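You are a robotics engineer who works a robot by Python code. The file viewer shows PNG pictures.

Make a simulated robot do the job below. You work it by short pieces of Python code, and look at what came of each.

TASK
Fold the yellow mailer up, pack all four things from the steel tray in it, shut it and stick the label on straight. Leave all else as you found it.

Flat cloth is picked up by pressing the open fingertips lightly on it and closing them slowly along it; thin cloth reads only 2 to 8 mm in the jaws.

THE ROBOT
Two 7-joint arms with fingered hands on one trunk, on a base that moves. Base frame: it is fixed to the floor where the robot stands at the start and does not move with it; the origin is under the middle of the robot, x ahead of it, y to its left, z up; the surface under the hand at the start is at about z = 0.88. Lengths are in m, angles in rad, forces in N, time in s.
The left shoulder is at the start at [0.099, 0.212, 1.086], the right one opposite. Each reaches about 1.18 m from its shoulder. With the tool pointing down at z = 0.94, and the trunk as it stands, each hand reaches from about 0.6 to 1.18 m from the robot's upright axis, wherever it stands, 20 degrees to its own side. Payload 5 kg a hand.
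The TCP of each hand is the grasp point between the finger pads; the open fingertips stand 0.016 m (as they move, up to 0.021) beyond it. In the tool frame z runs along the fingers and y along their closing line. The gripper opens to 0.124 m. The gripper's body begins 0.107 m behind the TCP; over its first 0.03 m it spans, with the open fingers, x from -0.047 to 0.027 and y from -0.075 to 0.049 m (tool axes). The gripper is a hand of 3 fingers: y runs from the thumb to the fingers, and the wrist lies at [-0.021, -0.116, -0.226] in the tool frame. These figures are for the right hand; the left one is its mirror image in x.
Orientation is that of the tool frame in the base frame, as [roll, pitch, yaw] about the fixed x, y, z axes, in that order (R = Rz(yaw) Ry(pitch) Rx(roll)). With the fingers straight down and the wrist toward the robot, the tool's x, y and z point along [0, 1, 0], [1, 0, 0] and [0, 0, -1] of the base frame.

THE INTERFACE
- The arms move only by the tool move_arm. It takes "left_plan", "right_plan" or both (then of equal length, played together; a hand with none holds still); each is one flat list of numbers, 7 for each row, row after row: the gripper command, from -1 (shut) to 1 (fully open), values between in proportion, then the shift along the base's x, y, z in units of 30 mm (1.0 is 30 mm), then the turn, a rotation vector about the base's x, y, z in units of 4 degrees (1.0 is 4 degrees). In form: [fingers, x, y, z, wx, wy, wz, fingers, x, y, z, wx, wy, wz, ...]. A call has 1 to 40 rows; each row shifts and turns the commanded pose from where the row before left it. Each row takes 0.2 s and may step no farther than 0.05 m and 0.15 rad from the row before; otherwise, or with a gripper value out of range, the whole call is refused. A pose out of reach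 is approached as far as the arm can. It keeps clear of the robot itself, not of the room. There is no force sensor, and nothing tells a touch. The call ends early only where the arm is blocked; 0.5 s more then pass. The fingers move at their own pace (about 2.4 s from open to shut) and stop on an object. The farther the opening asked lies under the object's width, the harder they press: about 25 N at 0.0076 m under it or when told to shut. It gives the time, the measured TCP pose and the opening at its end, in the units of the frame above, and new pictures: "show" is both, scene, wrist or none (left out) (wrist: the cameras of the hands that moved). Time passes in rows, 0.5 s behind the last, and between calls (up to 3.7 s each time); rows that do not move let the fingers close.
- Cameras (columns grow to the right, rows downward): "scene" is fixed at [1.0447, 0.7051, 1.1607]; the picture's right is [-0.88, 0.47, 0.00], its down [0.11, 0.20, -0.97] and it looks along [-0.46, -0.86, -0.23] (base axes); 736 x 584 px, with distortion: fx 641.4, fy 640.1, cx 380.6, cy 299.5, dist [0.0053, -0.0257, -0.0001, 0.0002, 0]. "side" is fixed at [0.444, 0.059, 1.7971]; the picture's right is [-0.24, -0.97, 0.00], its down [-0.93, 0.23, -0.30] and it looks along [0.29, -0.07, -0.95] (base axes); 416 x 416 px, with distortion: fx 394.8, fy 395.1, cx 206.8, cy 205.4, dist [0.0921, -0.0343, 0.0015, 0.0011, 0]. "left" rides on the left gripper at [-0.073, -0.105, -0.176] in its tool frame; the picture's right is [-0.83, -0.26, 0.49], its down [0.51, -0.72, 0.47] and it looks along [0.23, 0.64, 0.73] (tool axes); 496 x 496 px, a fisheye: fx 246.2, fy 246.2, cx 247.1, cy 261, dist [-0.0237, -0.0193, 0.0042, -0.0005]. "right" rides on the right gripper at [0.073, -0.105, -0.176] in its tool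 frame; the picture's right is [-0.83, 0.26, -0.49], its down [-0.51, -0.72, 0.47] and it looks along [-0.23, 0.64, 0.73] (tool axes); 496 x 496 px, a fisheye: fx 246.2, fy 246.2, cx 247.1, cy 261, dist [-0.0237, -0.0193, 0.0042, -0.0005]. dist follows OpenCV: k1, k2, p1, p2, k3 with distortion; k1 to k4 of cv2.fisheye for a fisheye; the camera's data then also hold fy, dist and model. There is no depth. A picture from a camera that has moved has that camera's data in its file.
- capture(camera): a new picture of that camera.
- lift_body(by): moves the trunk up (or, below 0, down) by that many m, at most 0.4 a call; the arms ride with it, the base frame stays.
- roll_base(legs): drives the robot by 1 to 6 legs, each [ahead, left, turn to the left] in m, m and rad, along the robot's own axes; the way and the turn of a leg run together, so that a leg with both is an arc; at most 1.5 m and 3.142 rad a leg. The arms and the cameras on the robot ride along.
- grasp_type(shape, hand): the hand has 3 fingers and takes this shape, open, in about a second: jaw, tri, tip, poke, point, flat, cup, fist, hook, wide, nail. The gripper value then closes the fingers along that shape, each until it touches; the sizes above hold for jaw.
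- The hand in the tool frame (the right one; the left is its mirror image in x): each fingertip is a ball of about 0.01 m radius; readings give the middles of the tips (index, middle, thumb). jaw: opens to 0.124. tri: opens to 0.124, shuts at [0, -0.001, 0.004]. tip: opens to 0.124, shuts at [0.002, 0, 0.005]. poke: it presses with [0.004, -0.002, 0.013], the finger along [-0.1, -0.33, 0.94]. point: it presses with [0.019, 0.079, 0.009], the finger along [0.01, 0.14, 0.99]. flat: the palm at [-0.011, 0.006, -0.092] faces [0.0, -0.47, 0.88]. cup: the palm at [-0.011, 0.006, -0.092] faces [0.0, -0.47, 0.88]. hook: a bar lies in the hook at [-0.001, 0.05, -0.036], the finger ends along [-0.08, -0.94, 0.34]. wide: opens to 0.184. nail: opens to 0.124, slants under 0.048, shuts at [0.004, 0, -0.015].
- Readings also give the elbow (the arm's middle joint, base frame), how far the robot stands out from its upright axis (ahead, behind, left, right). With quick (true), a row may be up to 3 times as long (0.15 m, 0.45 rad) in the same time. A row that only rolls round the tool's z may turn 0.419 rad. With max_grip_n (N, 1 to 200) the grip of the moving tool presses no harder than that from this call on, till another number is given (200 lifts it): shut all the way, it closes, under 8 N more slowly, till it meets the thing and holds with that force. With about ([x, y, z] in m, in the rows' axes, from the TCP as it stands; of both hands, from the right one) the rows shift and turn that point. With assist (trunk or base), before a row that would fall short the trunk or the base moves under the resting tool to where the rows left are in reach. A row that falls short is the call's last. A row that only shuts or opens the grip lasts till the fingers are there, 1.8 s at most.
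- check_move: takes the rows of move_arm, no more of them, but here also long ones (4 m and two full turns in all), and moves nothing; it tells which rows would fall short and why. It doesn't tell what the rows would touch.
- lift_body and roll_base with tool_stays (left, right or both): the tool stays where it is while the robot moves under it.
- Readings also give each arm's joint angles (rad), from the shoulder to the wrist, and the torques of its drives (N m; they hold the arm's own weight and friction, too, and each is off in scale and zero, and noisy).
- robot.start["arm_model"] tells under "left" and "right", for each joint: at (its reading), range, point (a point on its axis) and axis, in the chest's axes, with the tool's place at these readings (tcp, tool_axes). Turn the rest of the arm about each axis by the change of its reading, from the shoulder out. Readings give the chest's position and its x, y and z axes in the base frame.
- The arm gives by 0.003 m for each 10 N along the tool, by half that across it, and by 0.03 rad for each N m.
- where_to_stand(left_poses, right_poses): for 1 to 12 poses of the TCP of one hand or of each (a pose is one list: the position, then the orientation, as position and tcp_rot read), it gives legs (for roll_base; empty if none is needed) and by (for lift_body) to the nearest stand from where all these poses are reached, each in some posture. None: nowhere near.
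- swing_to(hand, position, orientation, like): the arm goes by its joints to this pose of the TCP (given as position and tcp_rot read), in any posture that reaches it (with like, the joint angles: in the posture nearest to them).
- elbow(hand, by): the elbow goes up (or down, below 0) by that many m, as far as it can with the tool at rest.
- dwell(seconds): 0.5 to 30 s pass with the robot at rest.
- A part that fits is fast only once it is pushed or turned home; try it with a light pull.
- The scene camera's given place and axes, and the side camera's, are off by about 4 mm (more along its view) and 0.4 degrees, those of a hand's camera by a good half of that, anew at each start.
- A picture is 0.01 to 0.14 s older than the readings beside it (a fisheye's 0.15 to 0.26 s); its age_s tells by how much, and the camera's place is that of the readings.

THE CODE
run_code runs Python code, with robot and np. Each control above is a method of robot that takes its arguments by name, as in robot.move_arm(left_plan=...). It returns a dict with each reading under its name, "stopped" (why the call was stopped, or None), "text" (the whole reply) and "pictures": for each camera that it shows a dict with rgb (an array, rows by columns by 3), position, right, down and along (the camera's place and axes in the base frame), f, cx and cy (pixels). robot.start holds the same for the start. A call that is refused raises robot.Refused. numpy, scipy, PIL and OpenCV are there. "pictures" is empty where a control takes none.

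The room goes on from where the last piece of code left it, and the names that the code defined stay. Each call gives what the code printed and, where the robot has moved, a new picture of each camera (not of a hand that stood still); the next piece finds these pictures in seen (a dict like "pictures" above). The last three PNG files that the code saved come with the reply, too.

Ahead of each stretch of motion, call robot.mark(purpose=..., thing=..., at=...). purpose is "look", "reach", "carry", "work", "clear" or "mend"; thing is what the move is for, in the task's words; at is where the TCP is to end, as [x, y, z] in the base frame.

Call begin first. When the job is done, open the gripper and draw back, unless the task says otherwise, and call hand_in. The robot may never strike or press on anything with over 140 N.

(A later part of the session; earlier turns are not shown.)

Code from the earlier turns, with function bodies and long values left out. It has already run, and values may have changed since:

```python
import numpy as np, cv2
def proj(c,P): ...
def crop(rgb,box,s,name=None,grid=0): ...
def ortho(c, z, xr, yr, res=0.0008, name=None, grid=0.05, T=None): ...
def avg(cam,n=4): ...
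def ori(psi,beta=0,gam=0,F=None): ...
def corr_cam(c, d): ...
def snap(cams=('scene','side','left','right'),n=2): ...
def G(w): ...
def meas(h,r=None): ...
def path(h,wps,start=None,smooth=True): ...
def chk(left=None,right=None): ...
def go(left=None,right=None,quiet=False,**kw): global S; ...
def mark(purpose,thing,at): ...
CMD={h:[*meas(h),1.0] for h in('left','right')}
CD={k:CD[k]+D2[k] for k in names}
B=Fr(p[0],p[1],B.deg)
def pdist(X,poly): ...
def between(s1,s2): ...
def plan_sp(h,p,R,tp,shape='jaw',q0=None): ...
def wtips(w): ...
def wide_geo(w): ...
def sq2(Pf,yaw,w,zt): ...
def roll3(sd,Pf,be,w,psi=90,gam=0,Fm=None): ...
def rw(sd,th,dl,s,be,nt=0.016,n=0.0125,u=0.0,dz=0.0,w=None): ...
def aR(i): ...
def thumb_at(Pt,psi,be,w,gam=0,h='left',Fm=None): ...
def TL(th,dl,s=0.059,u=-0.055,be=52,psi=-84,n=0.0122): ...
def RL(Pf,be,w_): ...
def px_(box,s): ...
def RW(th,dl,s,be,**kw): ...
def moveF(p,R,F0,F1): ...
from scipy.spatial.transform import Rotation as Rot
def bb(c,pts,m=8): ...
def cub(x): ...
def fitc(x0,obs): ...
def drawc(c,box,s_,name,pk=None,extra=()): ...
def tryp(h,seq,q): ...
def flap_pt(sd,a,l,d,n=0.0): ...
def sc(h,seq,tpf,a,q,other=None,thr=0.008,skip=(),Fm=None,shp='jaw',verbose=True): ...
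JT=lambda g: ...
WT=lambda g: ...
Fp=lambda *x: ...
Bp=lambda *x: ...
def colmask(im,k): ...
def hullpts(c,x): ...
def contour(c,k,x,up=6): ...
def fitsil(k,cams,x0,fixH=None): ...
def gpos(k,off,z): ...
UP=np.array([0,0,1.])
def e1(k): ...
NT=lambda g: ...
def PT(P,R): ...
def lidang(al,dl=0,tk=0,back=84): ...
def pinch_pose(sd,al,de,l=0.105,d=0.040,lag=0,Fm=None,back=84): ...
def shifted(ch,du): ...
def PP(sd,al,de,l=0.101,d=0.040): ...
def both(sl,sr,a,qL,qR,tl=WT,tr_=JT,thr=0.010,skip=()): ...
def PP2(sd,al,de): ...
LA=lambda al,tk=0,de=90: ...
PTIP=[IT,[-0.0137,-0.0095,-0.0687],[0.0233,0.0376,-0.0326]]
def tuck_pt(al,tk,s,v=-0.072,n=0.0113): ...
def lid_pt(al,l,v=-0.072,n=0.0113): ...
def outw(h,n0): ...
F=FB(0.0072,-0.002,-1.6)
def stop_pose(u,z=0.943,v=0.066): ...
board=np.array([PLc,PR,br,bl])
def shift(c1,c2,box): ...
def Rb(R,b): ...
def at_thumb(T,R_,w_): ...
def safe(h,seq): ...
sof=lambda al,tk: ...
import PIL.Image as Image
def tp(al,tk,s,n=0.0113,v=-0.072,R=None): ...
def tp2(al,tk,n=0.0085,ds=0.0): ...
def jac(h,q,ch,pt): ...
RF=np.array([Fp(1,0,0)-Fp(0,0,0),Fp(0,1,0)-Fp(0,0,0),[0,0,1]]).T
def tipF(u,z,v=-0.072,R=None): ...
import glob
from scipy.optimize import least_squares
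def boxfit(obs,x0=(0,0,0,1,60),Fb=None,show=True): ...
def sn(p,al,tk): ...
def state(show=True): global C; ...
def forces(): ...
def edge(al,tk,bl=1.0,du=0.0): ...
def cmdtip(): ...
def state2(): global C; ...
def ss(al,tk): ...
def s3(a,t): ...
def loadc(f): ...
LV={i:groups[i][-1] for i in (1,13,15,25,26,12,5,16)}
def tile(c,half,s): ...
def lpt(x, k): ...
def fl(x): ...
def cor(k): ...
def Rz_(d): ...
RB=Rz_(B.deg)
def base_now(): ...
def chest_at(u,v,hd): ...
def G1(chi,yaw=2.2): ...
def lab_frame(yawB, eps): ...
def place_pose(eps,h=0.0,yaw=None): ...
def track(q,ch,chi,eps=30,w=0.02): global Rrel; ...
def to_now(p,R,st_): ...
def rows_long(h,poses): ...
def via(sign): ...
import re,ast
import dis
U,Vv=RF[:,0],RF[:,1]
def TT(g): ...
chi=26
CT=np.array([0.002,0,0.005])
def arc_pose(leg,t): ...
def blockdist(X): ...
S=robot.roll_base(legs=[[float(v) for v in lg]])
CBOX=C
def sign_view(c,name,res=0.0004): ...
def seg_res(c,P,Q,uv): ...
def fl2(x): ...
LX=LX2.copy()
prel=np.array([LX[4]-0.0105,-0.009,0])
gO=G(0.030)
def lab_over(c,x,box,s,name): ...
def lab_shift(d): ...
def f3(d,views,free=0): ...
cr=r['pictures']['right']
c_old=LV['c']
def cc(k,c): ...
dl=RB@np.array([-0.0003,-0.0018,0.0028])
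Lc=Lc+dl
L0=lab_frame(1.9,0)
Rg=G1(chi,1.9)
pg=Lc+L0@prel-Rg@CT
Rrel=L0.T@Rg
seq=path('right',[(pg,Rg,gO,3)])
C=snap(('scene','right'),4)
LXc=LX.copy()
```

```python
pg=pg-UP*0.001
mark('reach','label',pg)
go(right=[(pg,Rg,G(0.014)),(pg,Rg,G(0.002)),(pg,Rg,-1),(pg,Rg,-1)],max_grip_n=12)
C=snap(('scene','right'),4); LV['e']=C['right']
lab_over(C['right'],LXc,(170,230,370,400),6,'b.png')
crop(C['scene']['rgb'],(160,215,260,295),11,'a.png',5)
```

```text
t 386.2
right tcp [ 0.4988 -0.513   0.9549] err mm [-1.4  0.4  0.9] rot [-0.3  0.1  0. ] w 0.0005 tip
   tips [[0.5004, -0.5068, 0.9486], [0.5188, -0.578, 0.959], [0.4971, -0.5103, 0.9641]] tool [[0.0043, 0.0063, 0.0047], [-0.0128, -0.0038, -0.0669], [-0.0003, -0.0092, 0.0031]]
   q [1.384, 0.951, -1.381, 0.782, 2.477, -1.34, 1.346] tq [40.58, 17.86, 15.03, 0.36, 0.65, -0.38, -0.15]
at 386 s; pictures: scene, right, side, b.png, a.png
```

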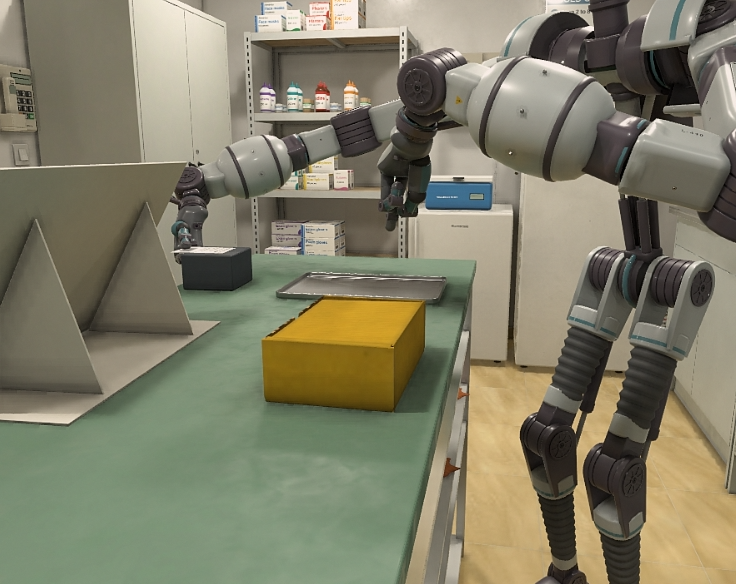

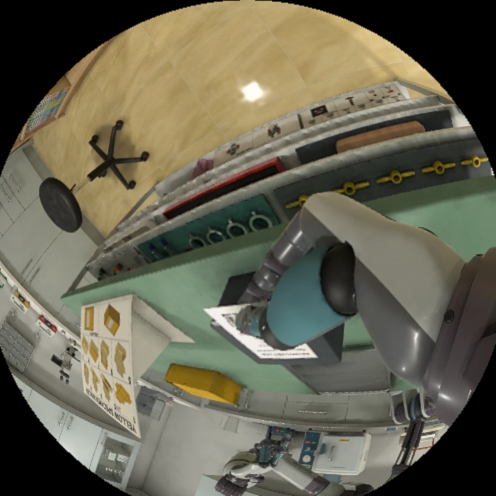

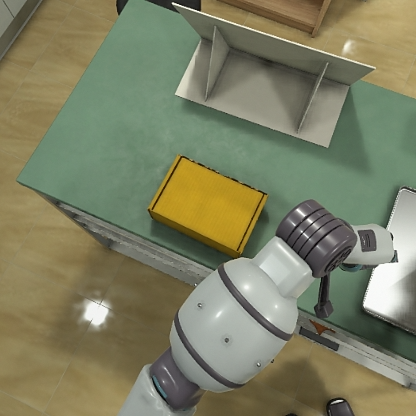

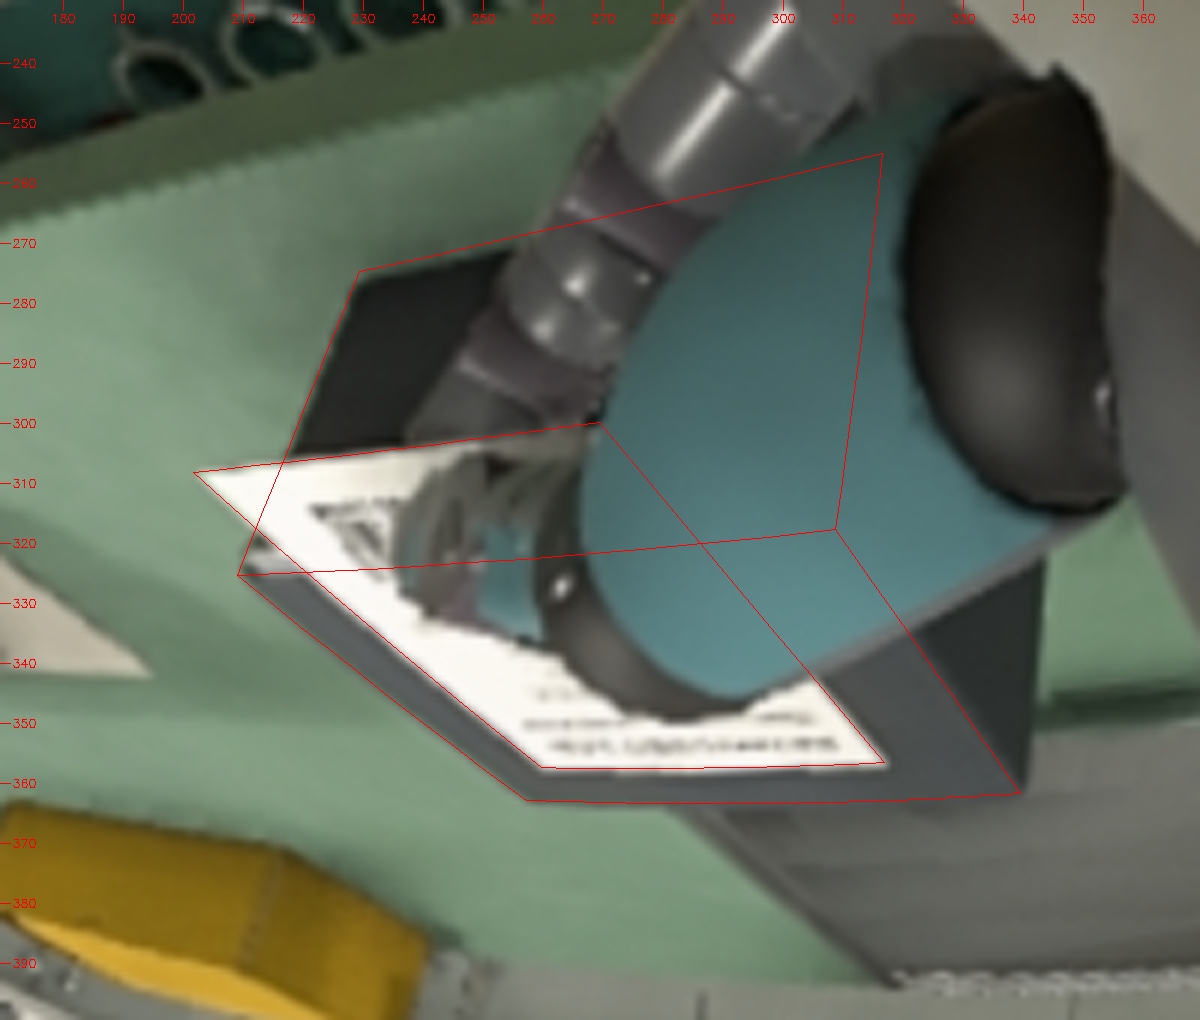

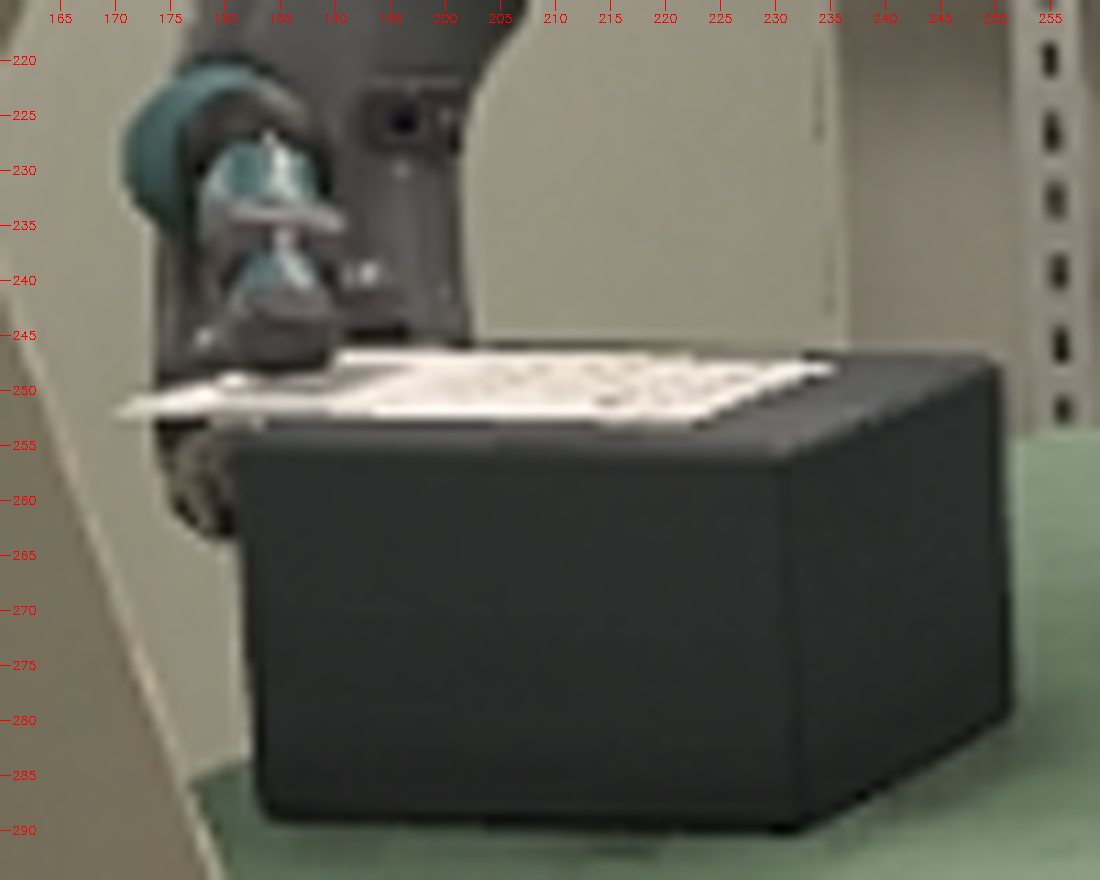

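```python
a_=L0[:,0]
seq=[(pg+a_*0.004+UP*0.003,Rg,-1),(pg+a_*0.010+UP*0.008,Rg,-1),(pg+a_*0.016+UP*0.014,Rg,-1)]
r=chk(right=seq)
mark('carry','label',seq[-1][0]); go(right=seq)
C=snap(('scene','right'),4); LV['f']=C['right']
lab_over(C['right'],LXc,(170,230,370,400),6,'b.png')
crop(C['scene']['rgb'],(160,215,260,295),11,'a.png',5)
```

```text
check: every row is in reach
right fingertips at the last pose, as now bent (base frame): [[0.788, -0.72, 0.961], [0.758, -0.788, 0.972], [0.784, -0.72, 0.977]]
t 387.4
right tcp [ 0.5144 -0.5114  0.9679] err mm [-1.8  1.5 -0.1] rot [-0.1  0.  -0.2] w 0.0012 tip
   tips [[0.516, -0.5052, 0.9616], [0.5352, -0.5788, 0.9706], [0.5133, -0.5091, 0.9756]] tool [[0.0043, 0.0063, 0.0047], [-0.013, -0.0026, -0.0694], [0.0001, -0.0077, 0.0025]]
   q [1.412, 0.918, -1.375, 0.7, 2.463, -1.393, 1.34] tq [42.34, 14.97, 14.0, 2.8, 1.27, -0.99, -0.25]
at 387 s; pictures: scene, right, side, b.png, a.png
```

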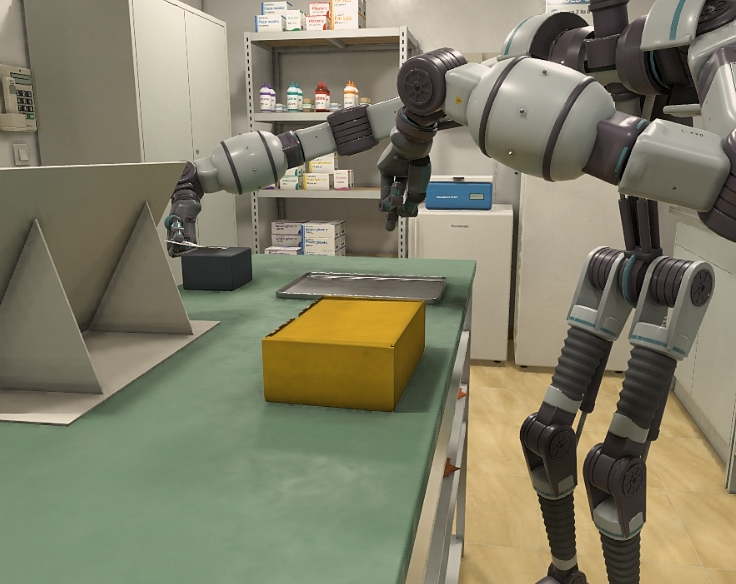

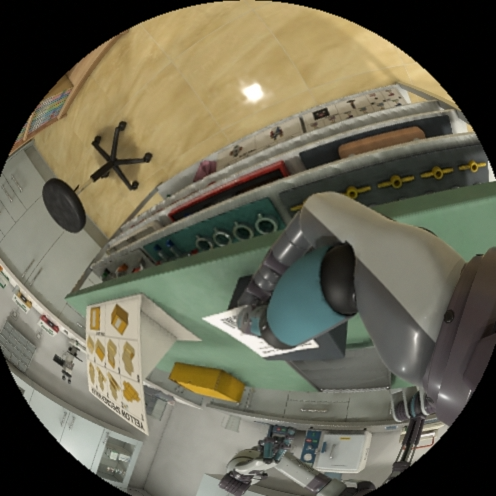

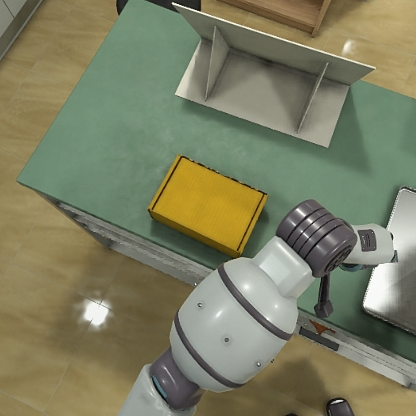

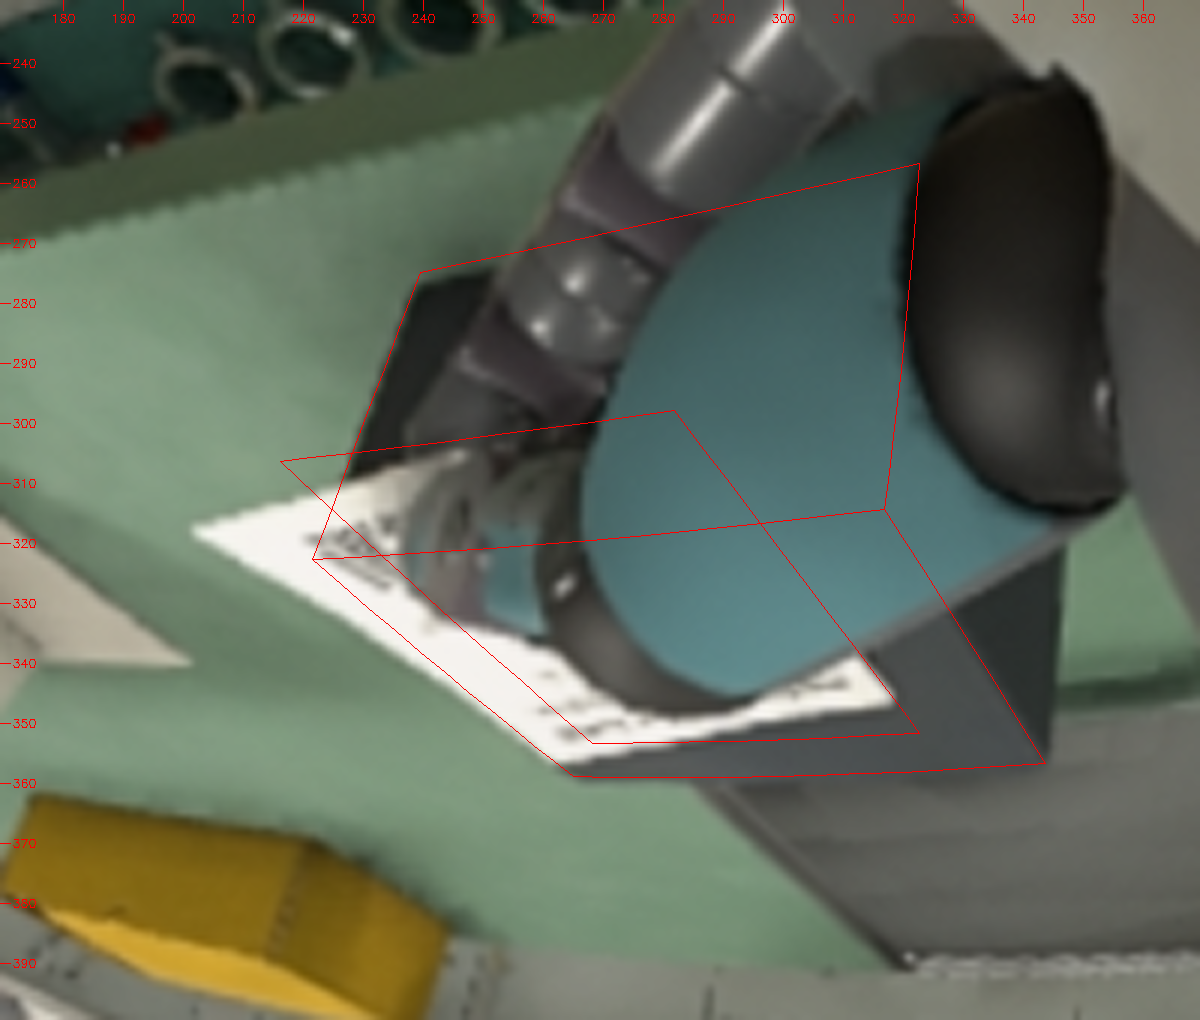

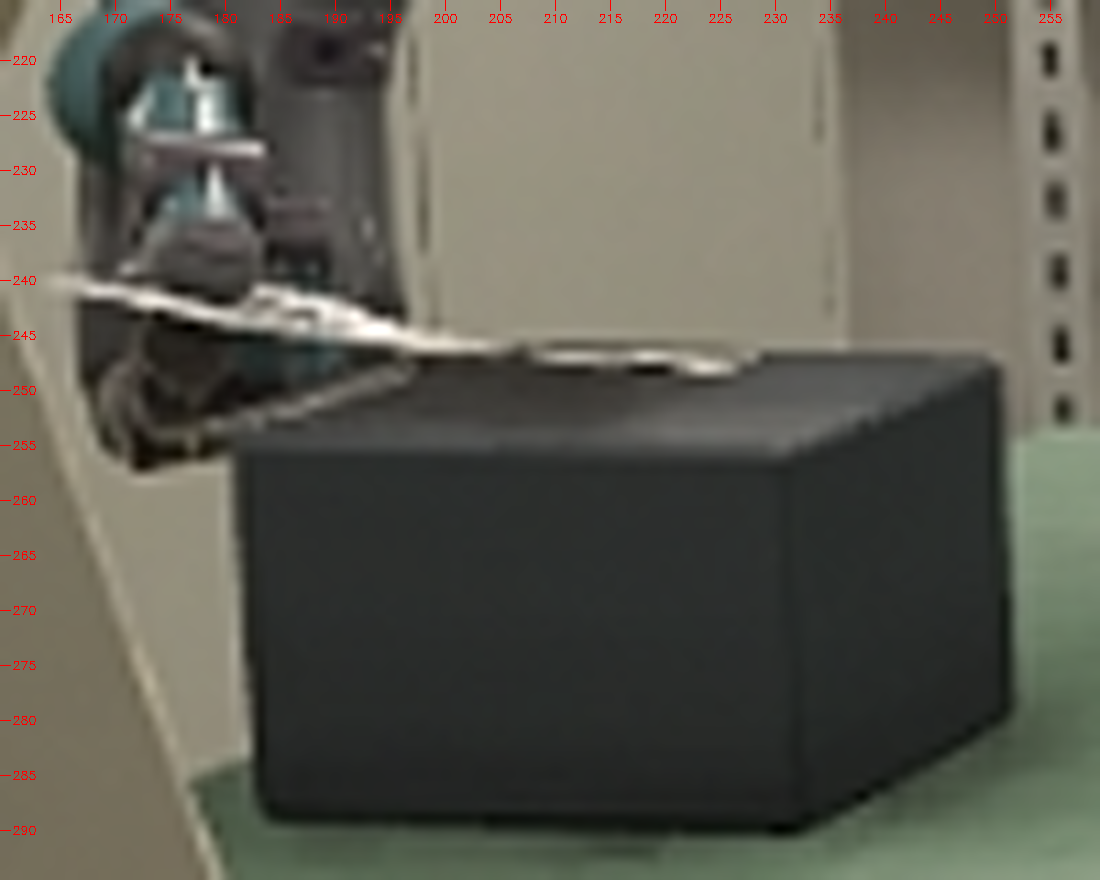

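```python
p0=CMD['right'][0]
seq=[(p0+UP*0.025,Rg,-1),(p0+UP*0.062-a_*0.005,Rg,-1),(p0+UP*0.098-a_*0.025,Rg,-1),(p0+UP*0.118-a_*0.062,Rg,-1)]
r=chk(right=seq)
mark('carry','label',seq[-1][0]); go(right=seq)
C=snap(('scene','right','left'),4); LV['g']=C['right']
crop(C['right']['rgb'],(170,230,370,400),6,'b.png',10)
crop(C['scene']['rgb'],(160,150,290,300),7,'a.png',10)
sign_view(C['right'],'c.png')
```

```text
check: every row is in reach
right fingertips at the last pose, as now bent (base frame): [[0.738, -0.683, 1.079], [0.708, -0.752, 1.089], [0.734, -0.683, 1.094]]
t 389.3
right tcp [ 0.4524 -0.5151  1.0866] err mm [-1.8 -0.2  0.6] rot [-0.1  0.1  0. ] w 0.0012 tip
   tips [[0.454, -0.5089, 1.0803], [0.4736, -0.5845, 1.088], [0.4513, -0.5128, 1.0943]] tool [[0.0043, 0.0063, 0.0047], [-0.0138, -0.0013, -0.0713], [0.0001, -0.0077, 0.0025]]
   q [1.501, 1.169, -1.368, 1.197, 2.428, -1.271, 1.607] tq [36.99, 13.77, 19.45, 2.63, 1.16, -0.62, -0.29]
at 389 s; pictures: scene, right, side, b.png, a.png, c.png
```

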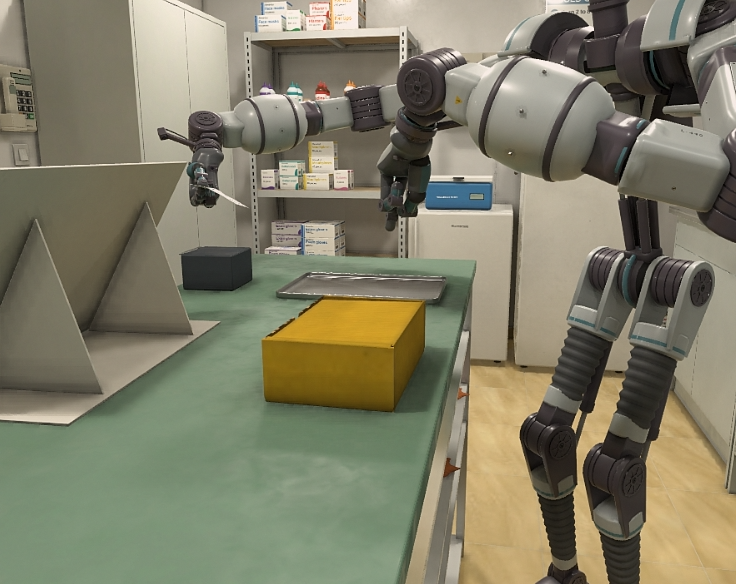

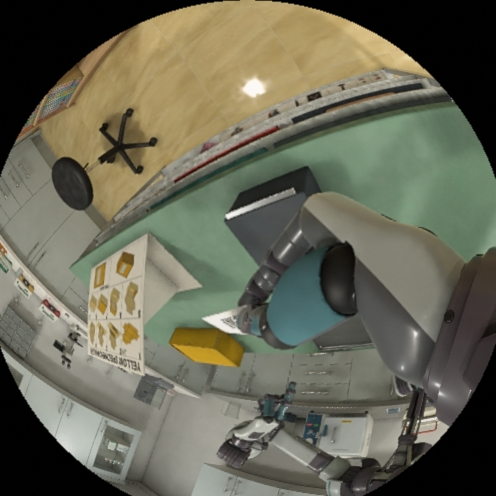

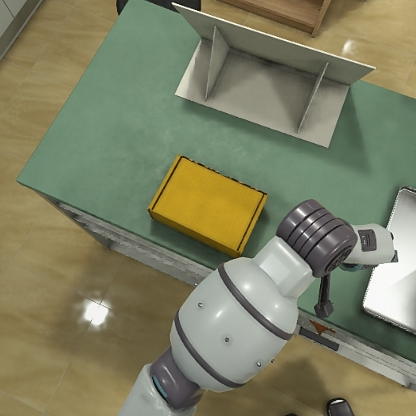

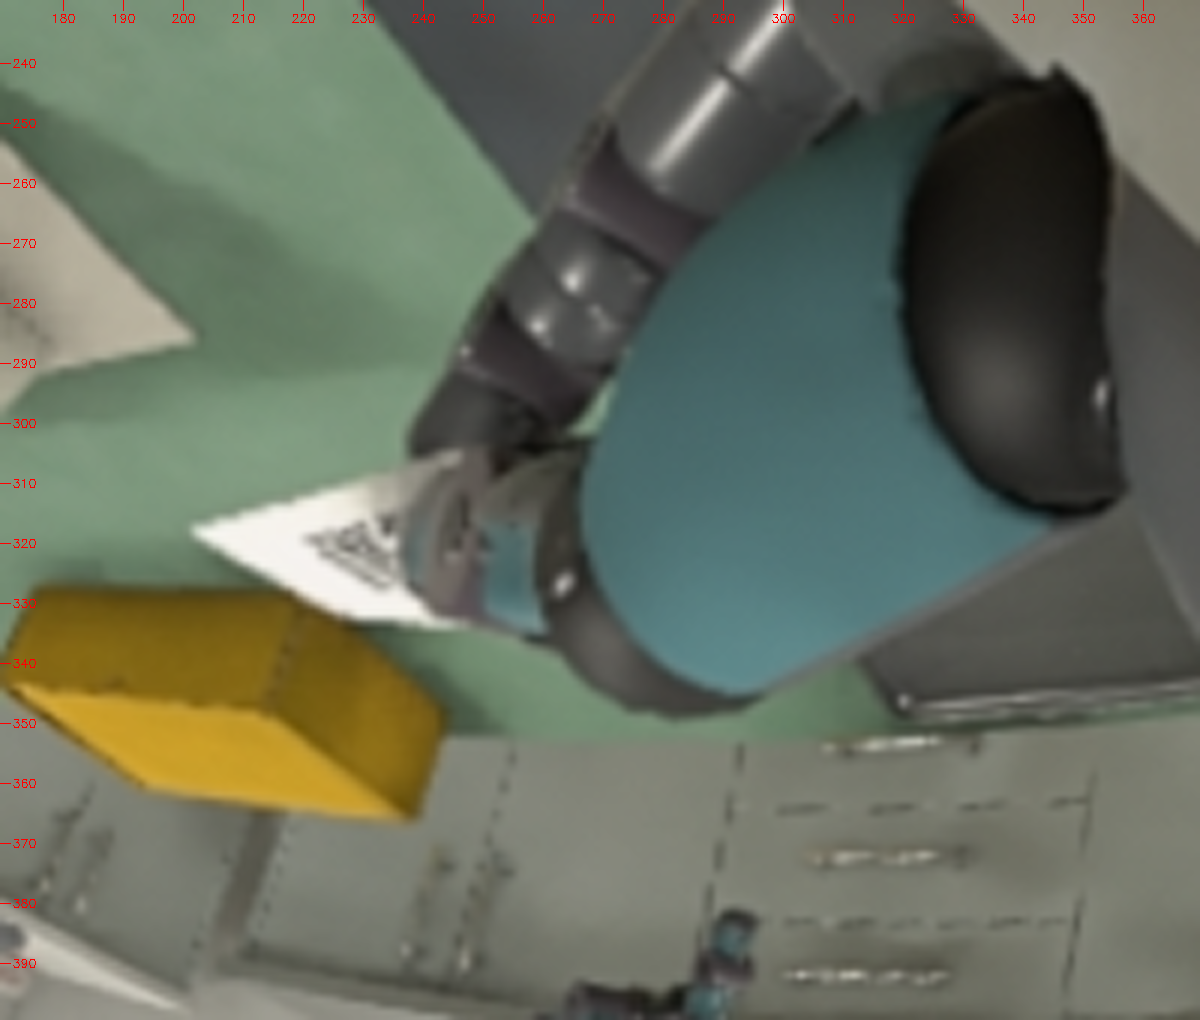

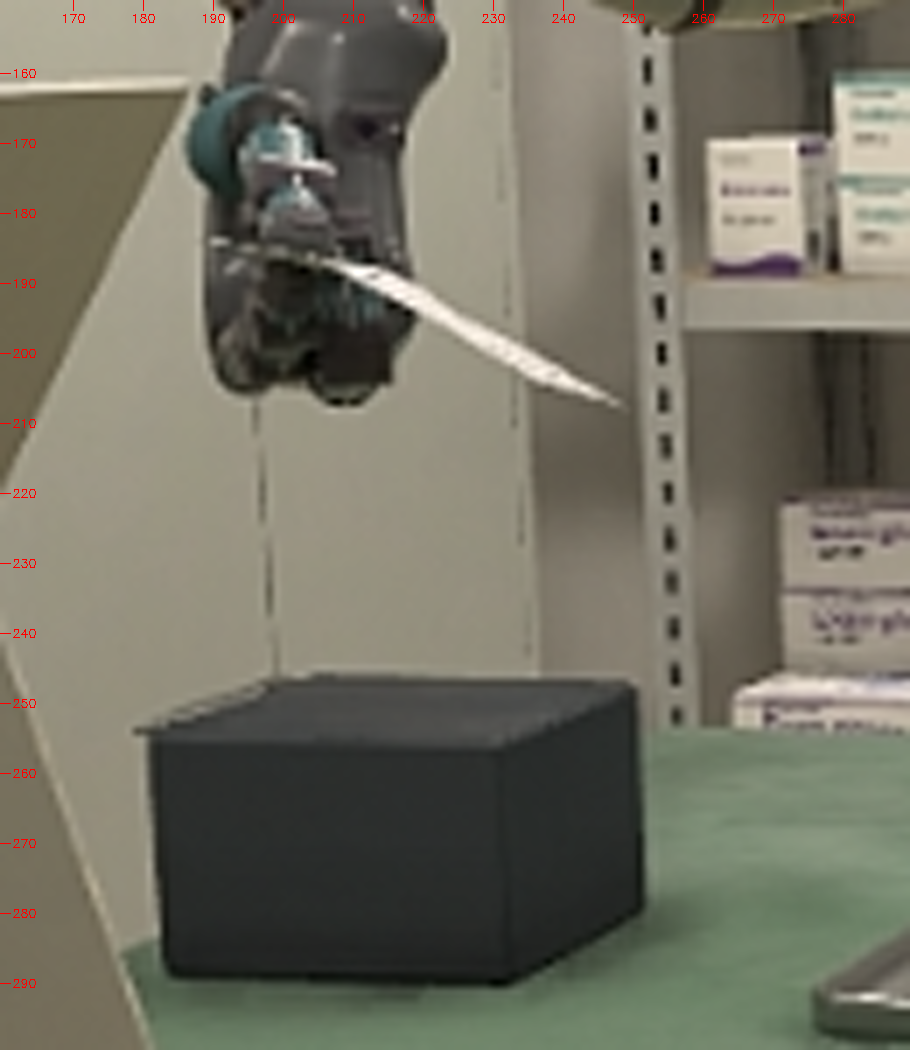

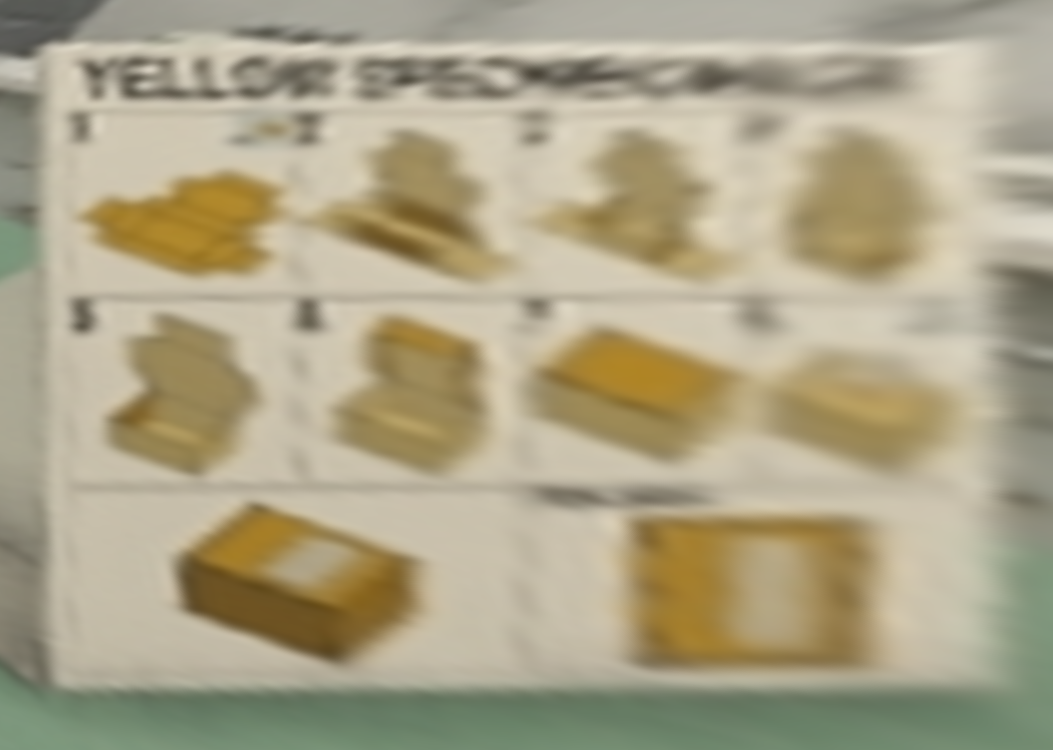

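```python
pm,Rm=meas('right'); Cg=C
LLEN,LW=0.1150,0.0388
def lab_pts(y,pose,bends,s,w):
    # y: pinch distance from the end, pinch offset to the left, height, rotvec (deg) against the pick frame
    p,R=pose; Ll=R@Rrel.T@Rot.from_rotvec(np.radians(y[3:6])).as_matrix()
    o=p+R@np.array([0.0022,-0.0007,0.0036])+Ll@np.array([y[0],-y[1],y[2]])
    n=len(bends)+1; seg=LLEN/n; th=0; P=np.zeros(3)
    for k in range(n):
        if k: th+=np.radians(bends[k-1])
        P+=np.clip(s-k*seg,0,seg)*np.array([-np.cos(th),0,-np.sin(th)])
    return o+Ll@(P+[0,w,0]),Ll
def campose(c):  # tool pose from the camera's own data, so that both are of one moment
    Rc_=np.c_[c['right'],c['down'],c['along']]; R=Rc_@RCT.T; return c['position']-R@PCT,R
c_=LV['g']; RCT=Rm.T@np.c_[c_['right'],c_['down'],c_['along']]; raw=robot.capture(camera='right')['pictures']['right']
PCT=np.array([0.073,-0.105,-0.176])+Rm.T@(cc('right',raw)['position']-np.array(raw['position']))
print(PCT,campose(c_)[0]-pm)
def fres(z):
    y=z[:6]; bf=z[6:9]; bg=z[9:12]; r=[]
    cf,cg=LV['f'],LV['g']; pf,pg_=campose(cf),campose(cg)
    L_=lambda pose,b,s,w: lab_pts(y,pose,b,s,w)[0]
    r+=list(proj(cf,L_(pf,bf,0,LW))-[201.3,318])+list(proj(cf,L_(pf,bf,LLEN,LW))-[262.3,357.3])+list(proj(cf,L_(pf,bf,LLEN,-LW))-[319.3,346.7])
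    r+=[seg_res(cf,L_(pf,bf,0,LW),L_(pf,bf,0,-LW),np.array([246,304.3])),seg_res(cf,L_(pf,bf,0,LW),L_(pf,bf,0.028,LW),np.array([222,329.3])),seg_res(cf,L_(pf,bf,0.09,-LW),L_(pf,bf,LLEN,-LW),np.array([313,338.3]))]
    r+=list(proj(cg,L_(pg_,bg,0,LW))-[201.3,318])+[seg_res(cg,L_(pg_,bg,0.03,LW),L_(pg_,bg,0.057,LW),np.array([243,334.5]))]
    r+=list(0.7*(proj(Cg['scene'],L_(pg_,bg,LLEN,-LW))-[249,207.7]))+list(0.7*(proj(Cg['scene'],L_(pg_,bg,0,LW))-[189.5,184]))
    r+=[(L_(pf,bf,LLEN,-LW)[2]-Lc[2]+0.001)*700,y[2]*1500,(y[0]-0.011)*300,(y[1]+0.009)*300]+list(bf*0.03)+[(bg[1]-0.45*bg[0])*0.1,(bg[2]-0.12*bg[0])*0.1]
    return np.array(r)
s_=least_squares(fres,np.r_[0.011,-0.009,0,10,-10,0,0,0,0,12,5,1.],x_scale=np.r_[[.001]*3,np.ones(9)])
print(s_.x.round(4),s_.fun.round(1)); YL=s_.x[:6]; BG=s_.x[9:]
Ll=lab_pts(YL,(pm,Rm),BG,0,0)[1]; print('label axes in B\n',(RB.T@Ll).round(3))
for s,w in ((0,LW),(0,-LW),(LLEN,LW),(LLEN,-LW)): print(B.inv(lab_pts(YL,(pm,Rm),BG,s,w)[0]).round(4))
ortho(CBOX['side'],0.955,(-0.10,0.10),(-0.14,0.14),0.00025,'a.png',0.02,T=F)
```

```text
[ 0.0728 -0.1074 -0.1747] [ 0.0005  0.0001 -0.0008]
[ 0.0071 -0.0104  0.0001  9.5854 -8.931   1.1348 -2.2402 -3.7066 -3.9422 11.3946  9.4173  4.0861] [-0.2 -0.4  0.2  0.3  0.1 -0.6 -0.3 -0.2 -0.  -0.2 -0.4  0.1  0.9  0.4 -0.7 -1.   0.3  0.1 -1.2 -0.4 -0.1 -0.1 -0.1  0.4  0.3]
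label axes in B
 [[ 0.987 -0.066 -0.146]
 [ 0.04   0.985 -0.171]
 [ 0.155  0.162  0.974]]
[ 0.4564 -0.4621  1.0965]
[ 0.4615 -0.5385  1.0839]
[ 0.352  -0.4618  1.0522]
[ 0.3571 -0.5382  1.0395]
at 389 s; pictures: a.png
```

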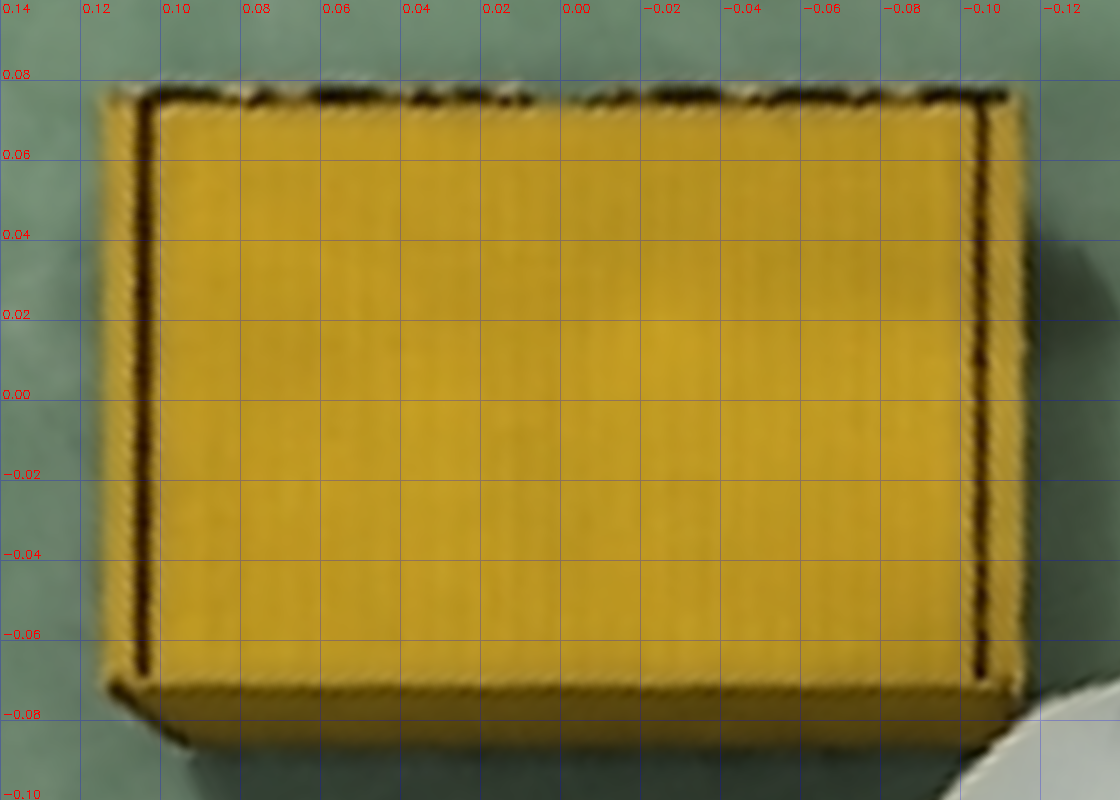

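```python
ZL=0.9555; VL=0.020; U0=-0.0555
def RofLabel(phi,yaw=0,roll=0):
    Ll=RF@Rz_(yaw)@Rot.from_euler('y',-phi,degrees=True).as_matrix()@Rot.from_euler('x',roll,degrees=True).as_matrix()
    return Ll@Rot.from_rotvec(np.radians(YL[3:6])).as_matrix().T@Rrel
PN=np.array([0.0022,-0.0007,0.0036])
def pinch_pose(u,z,phi,v=None,yaw=0,roll=0):
    R=RofLabel(phi,yaw,roll); v=VL+YL[1] if v is None else v
    return Fp(u,v,z)-R@PN,R
def boxdist(sp):
    X,nm=sp; Y=F.inv(X[:,:3]); d=np.linalg.norm(np.maximum(0,np.maximum(np.array([-0.073,-0.115,0.87])-Y,Y-np.array([0.079,0.114,0.9565]))),axis=1)-X[:,3]; k=d.argmin(); return str(nm[k]),round(d[k]*1000,1)
q0=np.array(S['right_joint angles'])
for phi in (9,15,20,25):
    for h in (0.045,0.038,0.030):
        p,R=pinch_pose(U0+np.sqrt(0.108**2-h*h),ZL+h,phi)
        out=[]
        for g in (-1,G(0.012)):
            sp,q=plan_sp('right',p,R,TT(g),'tip',q0); out.append(boxdist(sp))
        print(phi,h,out,q.round(2),round((pdist(sp[0][:,:3],board)-sp[0][:,3]).min(),3))
ITL=np.array([-0.0183,0.0770,0.0005])
def tipL(u,v,z,R): return Fp(u,v,z)-R@ITL
qL0=np.array(S['left_joint angles']); print(qL0)
spR=plan_sp('right',*pinch_pose(U0+0.101,ZL+0.038,18),TT(-1),'tip',q0)[0]
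for psi in (0,-15,-30,-45):
    for be in (26,):
        R=ori(psi,be,0,F); p=tipL(U0+0.009,VL,ZL+0.0085,R)
        sp,q=plan_sp('left',p,R,PTIP,'point',qL0); X,nm=sp; keep=~np.isin(nm,['idx3'])
        print(psi,be,q.round(2),boxdist((X[keep],nm[keep])),between(sp,spR))
```

```text
9 0.045 [('idx1', np.float64(-1.4)), ('idx1', np.float64(-6.7))] [ 1.9   0.29 -2.09  1.42  2.17 -0.36  2.66] 0.117
9 0.038 [('idx1', np.float64(-8.4)), ('idx1', np.float64(-12.0))] [ 1.88  0.3  -2.07  1.41  2.14 -0.37  2.66] 0.115
9 0.03 [('idx1', np.float64(-12.0)), ('idx1', np.float64(-12.0))] [ 1.86  0.3  -2.05  1.4   2.12 -0.38  2.66] 0.114
15 0.045 [('mid1', np.float64(0.7)), ('idx1', np.float64(-4.3))] [ 2.03  0.21 -2.27  1.46  2.23 -0.23  2.67] 0.13
15 0.038 [('mid1', np.float64(-6.3)), ('idx1', np.float64(-11.3))] [ 2.01  0.21 -2.27  1.45  2.22 -0.24  2.67] 0.127
15 0.03 [('idx1', np.float64(-12.0)), ('idx1', np.float64(-12.0))] [ 1.99  0.22 -2.26  1.43  2.2  -0.24  2.67] 0.125
20 0.045 [('mid1', np.float64(1.3)), ('idx1', np.float64(-1.9))] [ 2.12  0.12 -2.42  1.48  2.3  -0.14  2.68] 0.143
20 0.038 [('mid1', np.float64(-5.7)), ('idx1', np.float64(-8.9))] [ 2.11  0.12 -2.41  1.47  2.29 -0.14  2.68] 0.14
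20 0.03 [('mid1', np.float64(-12.0)), ('idx1', np.float64(-12.0))] [ 2.09  0.13 -2.41  1.46  2.27 -0.14  2.68] 0.137
  IK trouble right 0.0 0.1 0.01 [ 2.21  0.02 -2.56  1.51  2.52 -0.04  2.54]
  IK trouble right 0.0 0.1 0.01 [ 2.21  0.02 -2.56  1.51  2.52 -0.04  2.54]
25 0.045 [('mid1', np.float64(2.0)), ('idx1', np.float64(0.8))] [ 2.21  0.02 -2.56  1.51  2.52 -0.04  2.54] 0.157
  IK trouble right 0.0 0.1 0.01 [ 2.19  0.02 -2.56  1.5   2.52 -0.04  2.53]
  IK trouble right 0.0 0.1 0.01 [ 2.19  0.02 -2.56  1.5   2.52 -0.04  2.53]
25 0.038 [('mid1', np.float64(-5.0)), ('idx1', np.float64(-6.2))] [ 2.19  0.02 -2.56  1.5   2.52 -0.04  2.53] 0.154
  IK trouble right 0.0 0.1 0.01 [ 2.17  0.02 -2.55  1.48  2.52 -0.04  2.52]
  IK trouble right 0.0 0.1 0.01 [ 2.17  0.02 -2.55  1.48  2.52 -0.04  2.52]
25 0.03 [('mid1', np.float64(-12.0)), ('mid1', np.float64(-12.0))] [ 2.17  0.02 -2.55  1.48  2.52 -0.04  2.52] 0.151
[ 1.194  0.682 -0.944  2.005  1.473 -1.333 -0.637]
0 26 [ 0.2  -0.09  0.26  2.    0.49 -0.53 -0.19] ('th3', np.float64(-4.9)) ('idx3', 'idx3', 75)
-15 26 [ 0.2   0.19  0.21  1.92  0.96 -0.57 -0.37] ('th3', np.float64(3.5)) ('idx3', 'idx3', 75)
-30 26 [ 0.24  0.55  0.03  1.78  1.56 -0.51 -0.65] ('th3', np.float64(10.2)) ('idx3', 'idx3', 75)
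-45 26 [ 0.37  0.57  0.04  1.58  1.85 -0.84 -0.93] ('th3', np.float64(13.9)) ('idx3', 'idx3', 75)
at 389 s; pictures: none, as the robot has not moved
```

```python
from scipy.interpolate import CubicSpline
from scipy.spatial.transform import Slerp
PHI=14
def hang(phi,b=None):
    b=BG if b is None else b
    th=np.radians(phi+np.r_[0,np.cumsum(b)]); l=np.array([LLEN/4-YL[0]]+[LLEN/4]*3); return (l*np.cos(th)).sum(),(l*np.sin(th)).sum()
du,dz=hang(PHI); print(du,dz)
pH,RH=pinch_pose(U0+du,ZL+dz+0.022,PHI)
def curve(P,N):
    P=np.array(P); s=np.r_[0,np.cumsum(np.linalg.norm(np.diff(P,axis=0),axis=1))]; cs=CubicSpline(s/s[-1],P,bc_type='natural')
    t=np.arange(1,N+1)/N; t=0.45*t+0.55*(3*t*t-2*t**3); return cs(t),t
N=20
p0,R0,_=CMD['right']
Pr,t=curve([p0,Bp(0.24,-0.42,1.085),Bp(0.11,-0.22,1.07),pH],N); sl_=Slerp([0,1],Rot.from_matrix([R0,RH]))
sr=[(Pr[k],sl_(t[k]).as_matrix(),-1) for k in range(N)]
RLp=ori(-35,26,0,F); pLh=tipL(U0-0.012,VL+0.022,ZL+0.055,RLp)
pl0,Rl0,_=CMD['left']; NL_=14
Pl,t=curve([pl0,(pl0+pLh)/2+UP*0.02-U*0.02,pLh],NL_); sl_=Slerp([0,1],Rot.from_matrix([Rl0,RLp]))
sl=[(Pl[k],sl_(t[k]).as_matrix(),1) for k in range(NL_)]; sl+=[sl[-1]]*(N-NL_)
print(len(safe('right',sr)),len(safe('left',sl)))
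qr=np.array(S['right_joint angles']); ql=np.array(S['left_joint angles'])
for k in range(N):
    a1,qr=plan_sp('right',sr[k][0],sr[k][1],TT(-1),'tip',qr); a2,ql=plan_sp('left',sl[k][0],sl[k][1],PTIP,'point',ql)
    LP=np.array([np.r_[lab_pts(YL,sr[k][:2],BG,s,w)[0],0.002] for s in np.linspace(0,LLEN,5) for w in (-LW,0,LW)]); a3=(LP,np.array(['lab']*len(LP)))
    if k%2==1: print(k,qr.round(2),ql.round(2),between(a1,a2)[2],between(a3,a2)[2],'sign',round((pdist(a1[0][:,:3],board)-a1[0][:,3]).min(),3),round(pdist(LP[:,:3],board).min(),3),boxdist(a1)[1],boxdist(a2)[1],boxdist(a3)[1])
r=chk(left=sl,right=sr)
r=robot.check_move(right_plan=rows_long('right',[s[:2] for s in sr[1::2]]+[pinch_pose(U0+du,ZL+dz,PHI),pinch_pose(U0+du+0.035,ZL+dz+0.01,PHI)])); print(r['text'][:300])
```

```text
0.09298692133409064 0.052040079452726706
20 24
1 [ 1.49  1.22 -1.38  1.36  2.41 -1.17  1.68] [ 1.23  0.72 -0.96  2.05  1.41 -1.37 -0.71] 313 303 sign 0.286 0.245 505.3 186.4 409.9
3 [ 1.49  1.28 -1.4   1.57  2.35 -1.04  1.79] [ 1.27  0.8  -0.97  2.12  1.31 -1.39 -0.85] 313 281 sign 0.262 0.223 453.8 174.9 362.2
5 [ 1.5   1.3  -1.43  1.77  2.25 -0.91  1.96] [ 1.28  0.9  -1.    2.2   1.16 -1.37 -1.04] 313 260 sign 0.237 0.199 391.8 119.6 306.4
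7 [ 1.53  1.25 -1.47  1.91  2.08 -0.79  2.19] [ 1.26  1.02 -1.03  2.25  0.96 -1.26 -1.25] 313 236 sign 0.214 0.182 320.0 63.9 243.0
9 [ 1.59  1.12 -1.53  1.97  1.87 -0.71  2.47] [ 1.21  1.12 -1.06  2.24  0.75 -1.08 -1.44] 298 208 sign 0.199 0.182 239.5 49.4 173.1
11 [ 1.71  0.94 -1.68  1.94  1.72 -0.63  2.72] [ 1.15  1.2  -1.08  2.19  0.55 -0.86 -1.55] 260 167 sign 0.168 0.209 159.3 42.3 101.3
13 [ 2.12  0.63 -2.23  1.85  2.03 -0.27  2.69] [ 1.1   1.23 -1.09  2.13  0.4  -0.7  -1.6 ] 219 127 sign 0.122 0.238 92.7 37.7 56.3
15 [ 2.13  0.43 -2.28  1.72  2.16 -0.22  2.69] [ 1.1   1.23 -1.09  2.13  0.4  -0.7  -1.6 ] 158 66 sign 0.115 0.259 51.3 37.7 39.9
17 [ 2.1   0.3  -2.28  1.59  2.23 -0.23  2.68] [ 1.1   1.23 -1.09  2.13  0.4  -0.7  -1.6 ] 118 25 sign 0.127 0.275 37.6 37.7 27.8
19 [ 2.07  0.22 -2.26  1.48  2.26 -0.25  2.67] [ 1.1   1.23 -1.09  2.13  0.4  -0.7  -1.6 ] 90 23 sign 0.135 0.286 29.7 37.7 19.1
check: every row is in reach
left fingertips at the last pose, as now bent (base frame): [[0.679, 0.069, 1.009], [0.601, 0.07, 1.095], [0.642, 0.087, 1.041]]
right fingertips at the last pose, as now bent (base frame): [[0.74, -0.025, 1.022], [0.703, -0.089, 1.044], [0.737, -0.022, 1.037]]
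every row is in reach
right fingertips at the last pose, as now bent (base frame): [[0.767, -0.047, 1.01], [0.73, -0.112, 1.032], [0.764, -0.044, 1.024]]
at 389 s; pictures: scene, side
```

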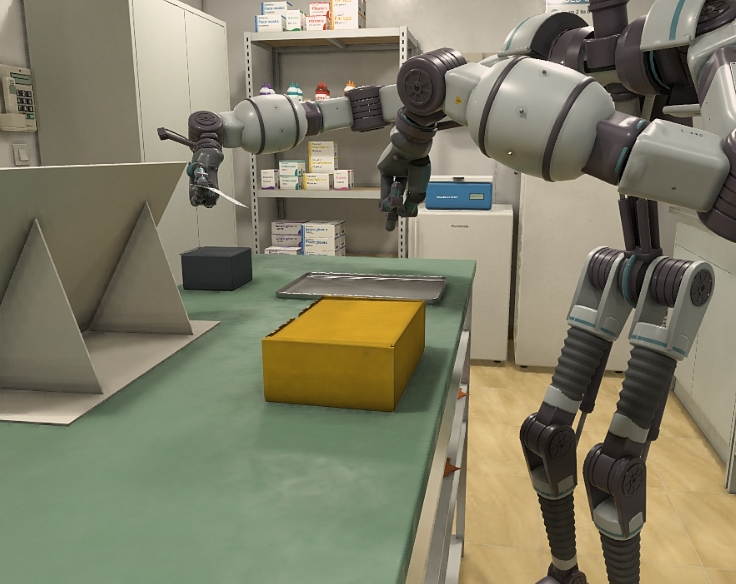

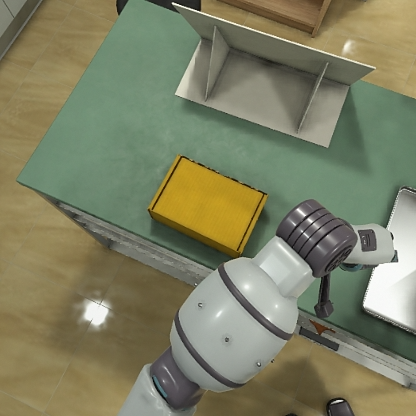

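```python
pLh=tipL(U0-0.020,VL+0.024,ZL+0.05,RLp); NL_=17
Pl,t=curve([pl0,(pl0+pLh)/2+UP*0.02-U*0.02,pLh],NL_); sl_=Slerp([0,1],Rot.from_matrix([Rl0,RLp]))
sl=[(Pl[k],sl_(t[k]).as_matrix(),1) for k in range(NL_)]; sl+=[sl[-1]]*(N-NL_)
print(len(safe('left',sl)))
ql=np.array(S['left_joint angles']); qr=np.array(S['right_joint angles']); dm=[]
for k in range(N):
    a1,qr=plan_sp('right',sr[k][0],sr[k][1],TT(-1),'tip',qr); a2,ql=plan_sp('left',sl[k][0],sl[k][1],PTIP,'point',ql)
    LP=np.array([np.r_[lab_pts(YL,sr[k][:2],BG,s,w)[0],0.002] for s in np.linspace(0,LLEN,5) for w in (-LW,0,LW)]); dm.append((between((LP,np.array(['lab']*15)),a2)[2],boxdist(a2)[1]))
print(np.min(dm,0))
if len(safe('left',sl))==N and np.min(dm,0)[0]>20:
    mark('carry','label',pH); go(left=sl,right=sr)
    C=snap(('scene','side','left','right'),6)
    crop(C['scene']['rgb'],(240,220,440,380),6,'a.png',10)
    ortho(C['side'],1.0,(-0.10,0.10),(-0.12,0.14),0.00025,'b.png',0.02,T=F)
    Image.fromarray(C['left']['rgb']).resize((992,992)).save('c.png')
```

```text
20
[22.  34.6]
t 394.4
left tcp [-0.0852  0.0527  1.0824] err mm [-1.6  1.2 -0.1] rot [ 0.2  0.1 -0.3] w 0.0001 point
   tips [[-0.0692, 0.0453, 1.0043], [-0.1297, -0.0029, 1.0895], [-0.1089, 0.0373, 1.0364]] tool [[-0.0188, 0.0778, 0.0001], [0.0143, -0.0075, -0.0697], [-0.0233, 0.0372, -0.0315]]
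   q [1.061, 1.248, -1.058, 2.131, 0.398, -0.684, -1.611] tq [25.15, 23.56, 17.23, 5.35, -1.08, 1.2, -0.02]
right tcp [0.0441 0.0045 1.029 ] err mm [-0.2  2.2 -0.5] rot [ 0.3 -0.1  0.2] w 0.0012 tip
   tips [[0.0468, 0.0094, 1.022], [0.0577, -0.0654, 1.0429], [0.043, 0.009, 1.0366]] tool [[0.0043, 0.0063, 0.0047], [-0.0138, -0.0013, -0.0713], [0.0008, -0.0083, 0.0031]]
   q [1.66, 0.368, -1.635, 1.477, 1.51, -0.686, 2.976] tq [49.47, 1.43, 20.85, 3.54, -0.14, 0.52, -0.19]
at 394 s; pictures: scene, right, left, side, a.png, b.png, c.png
```

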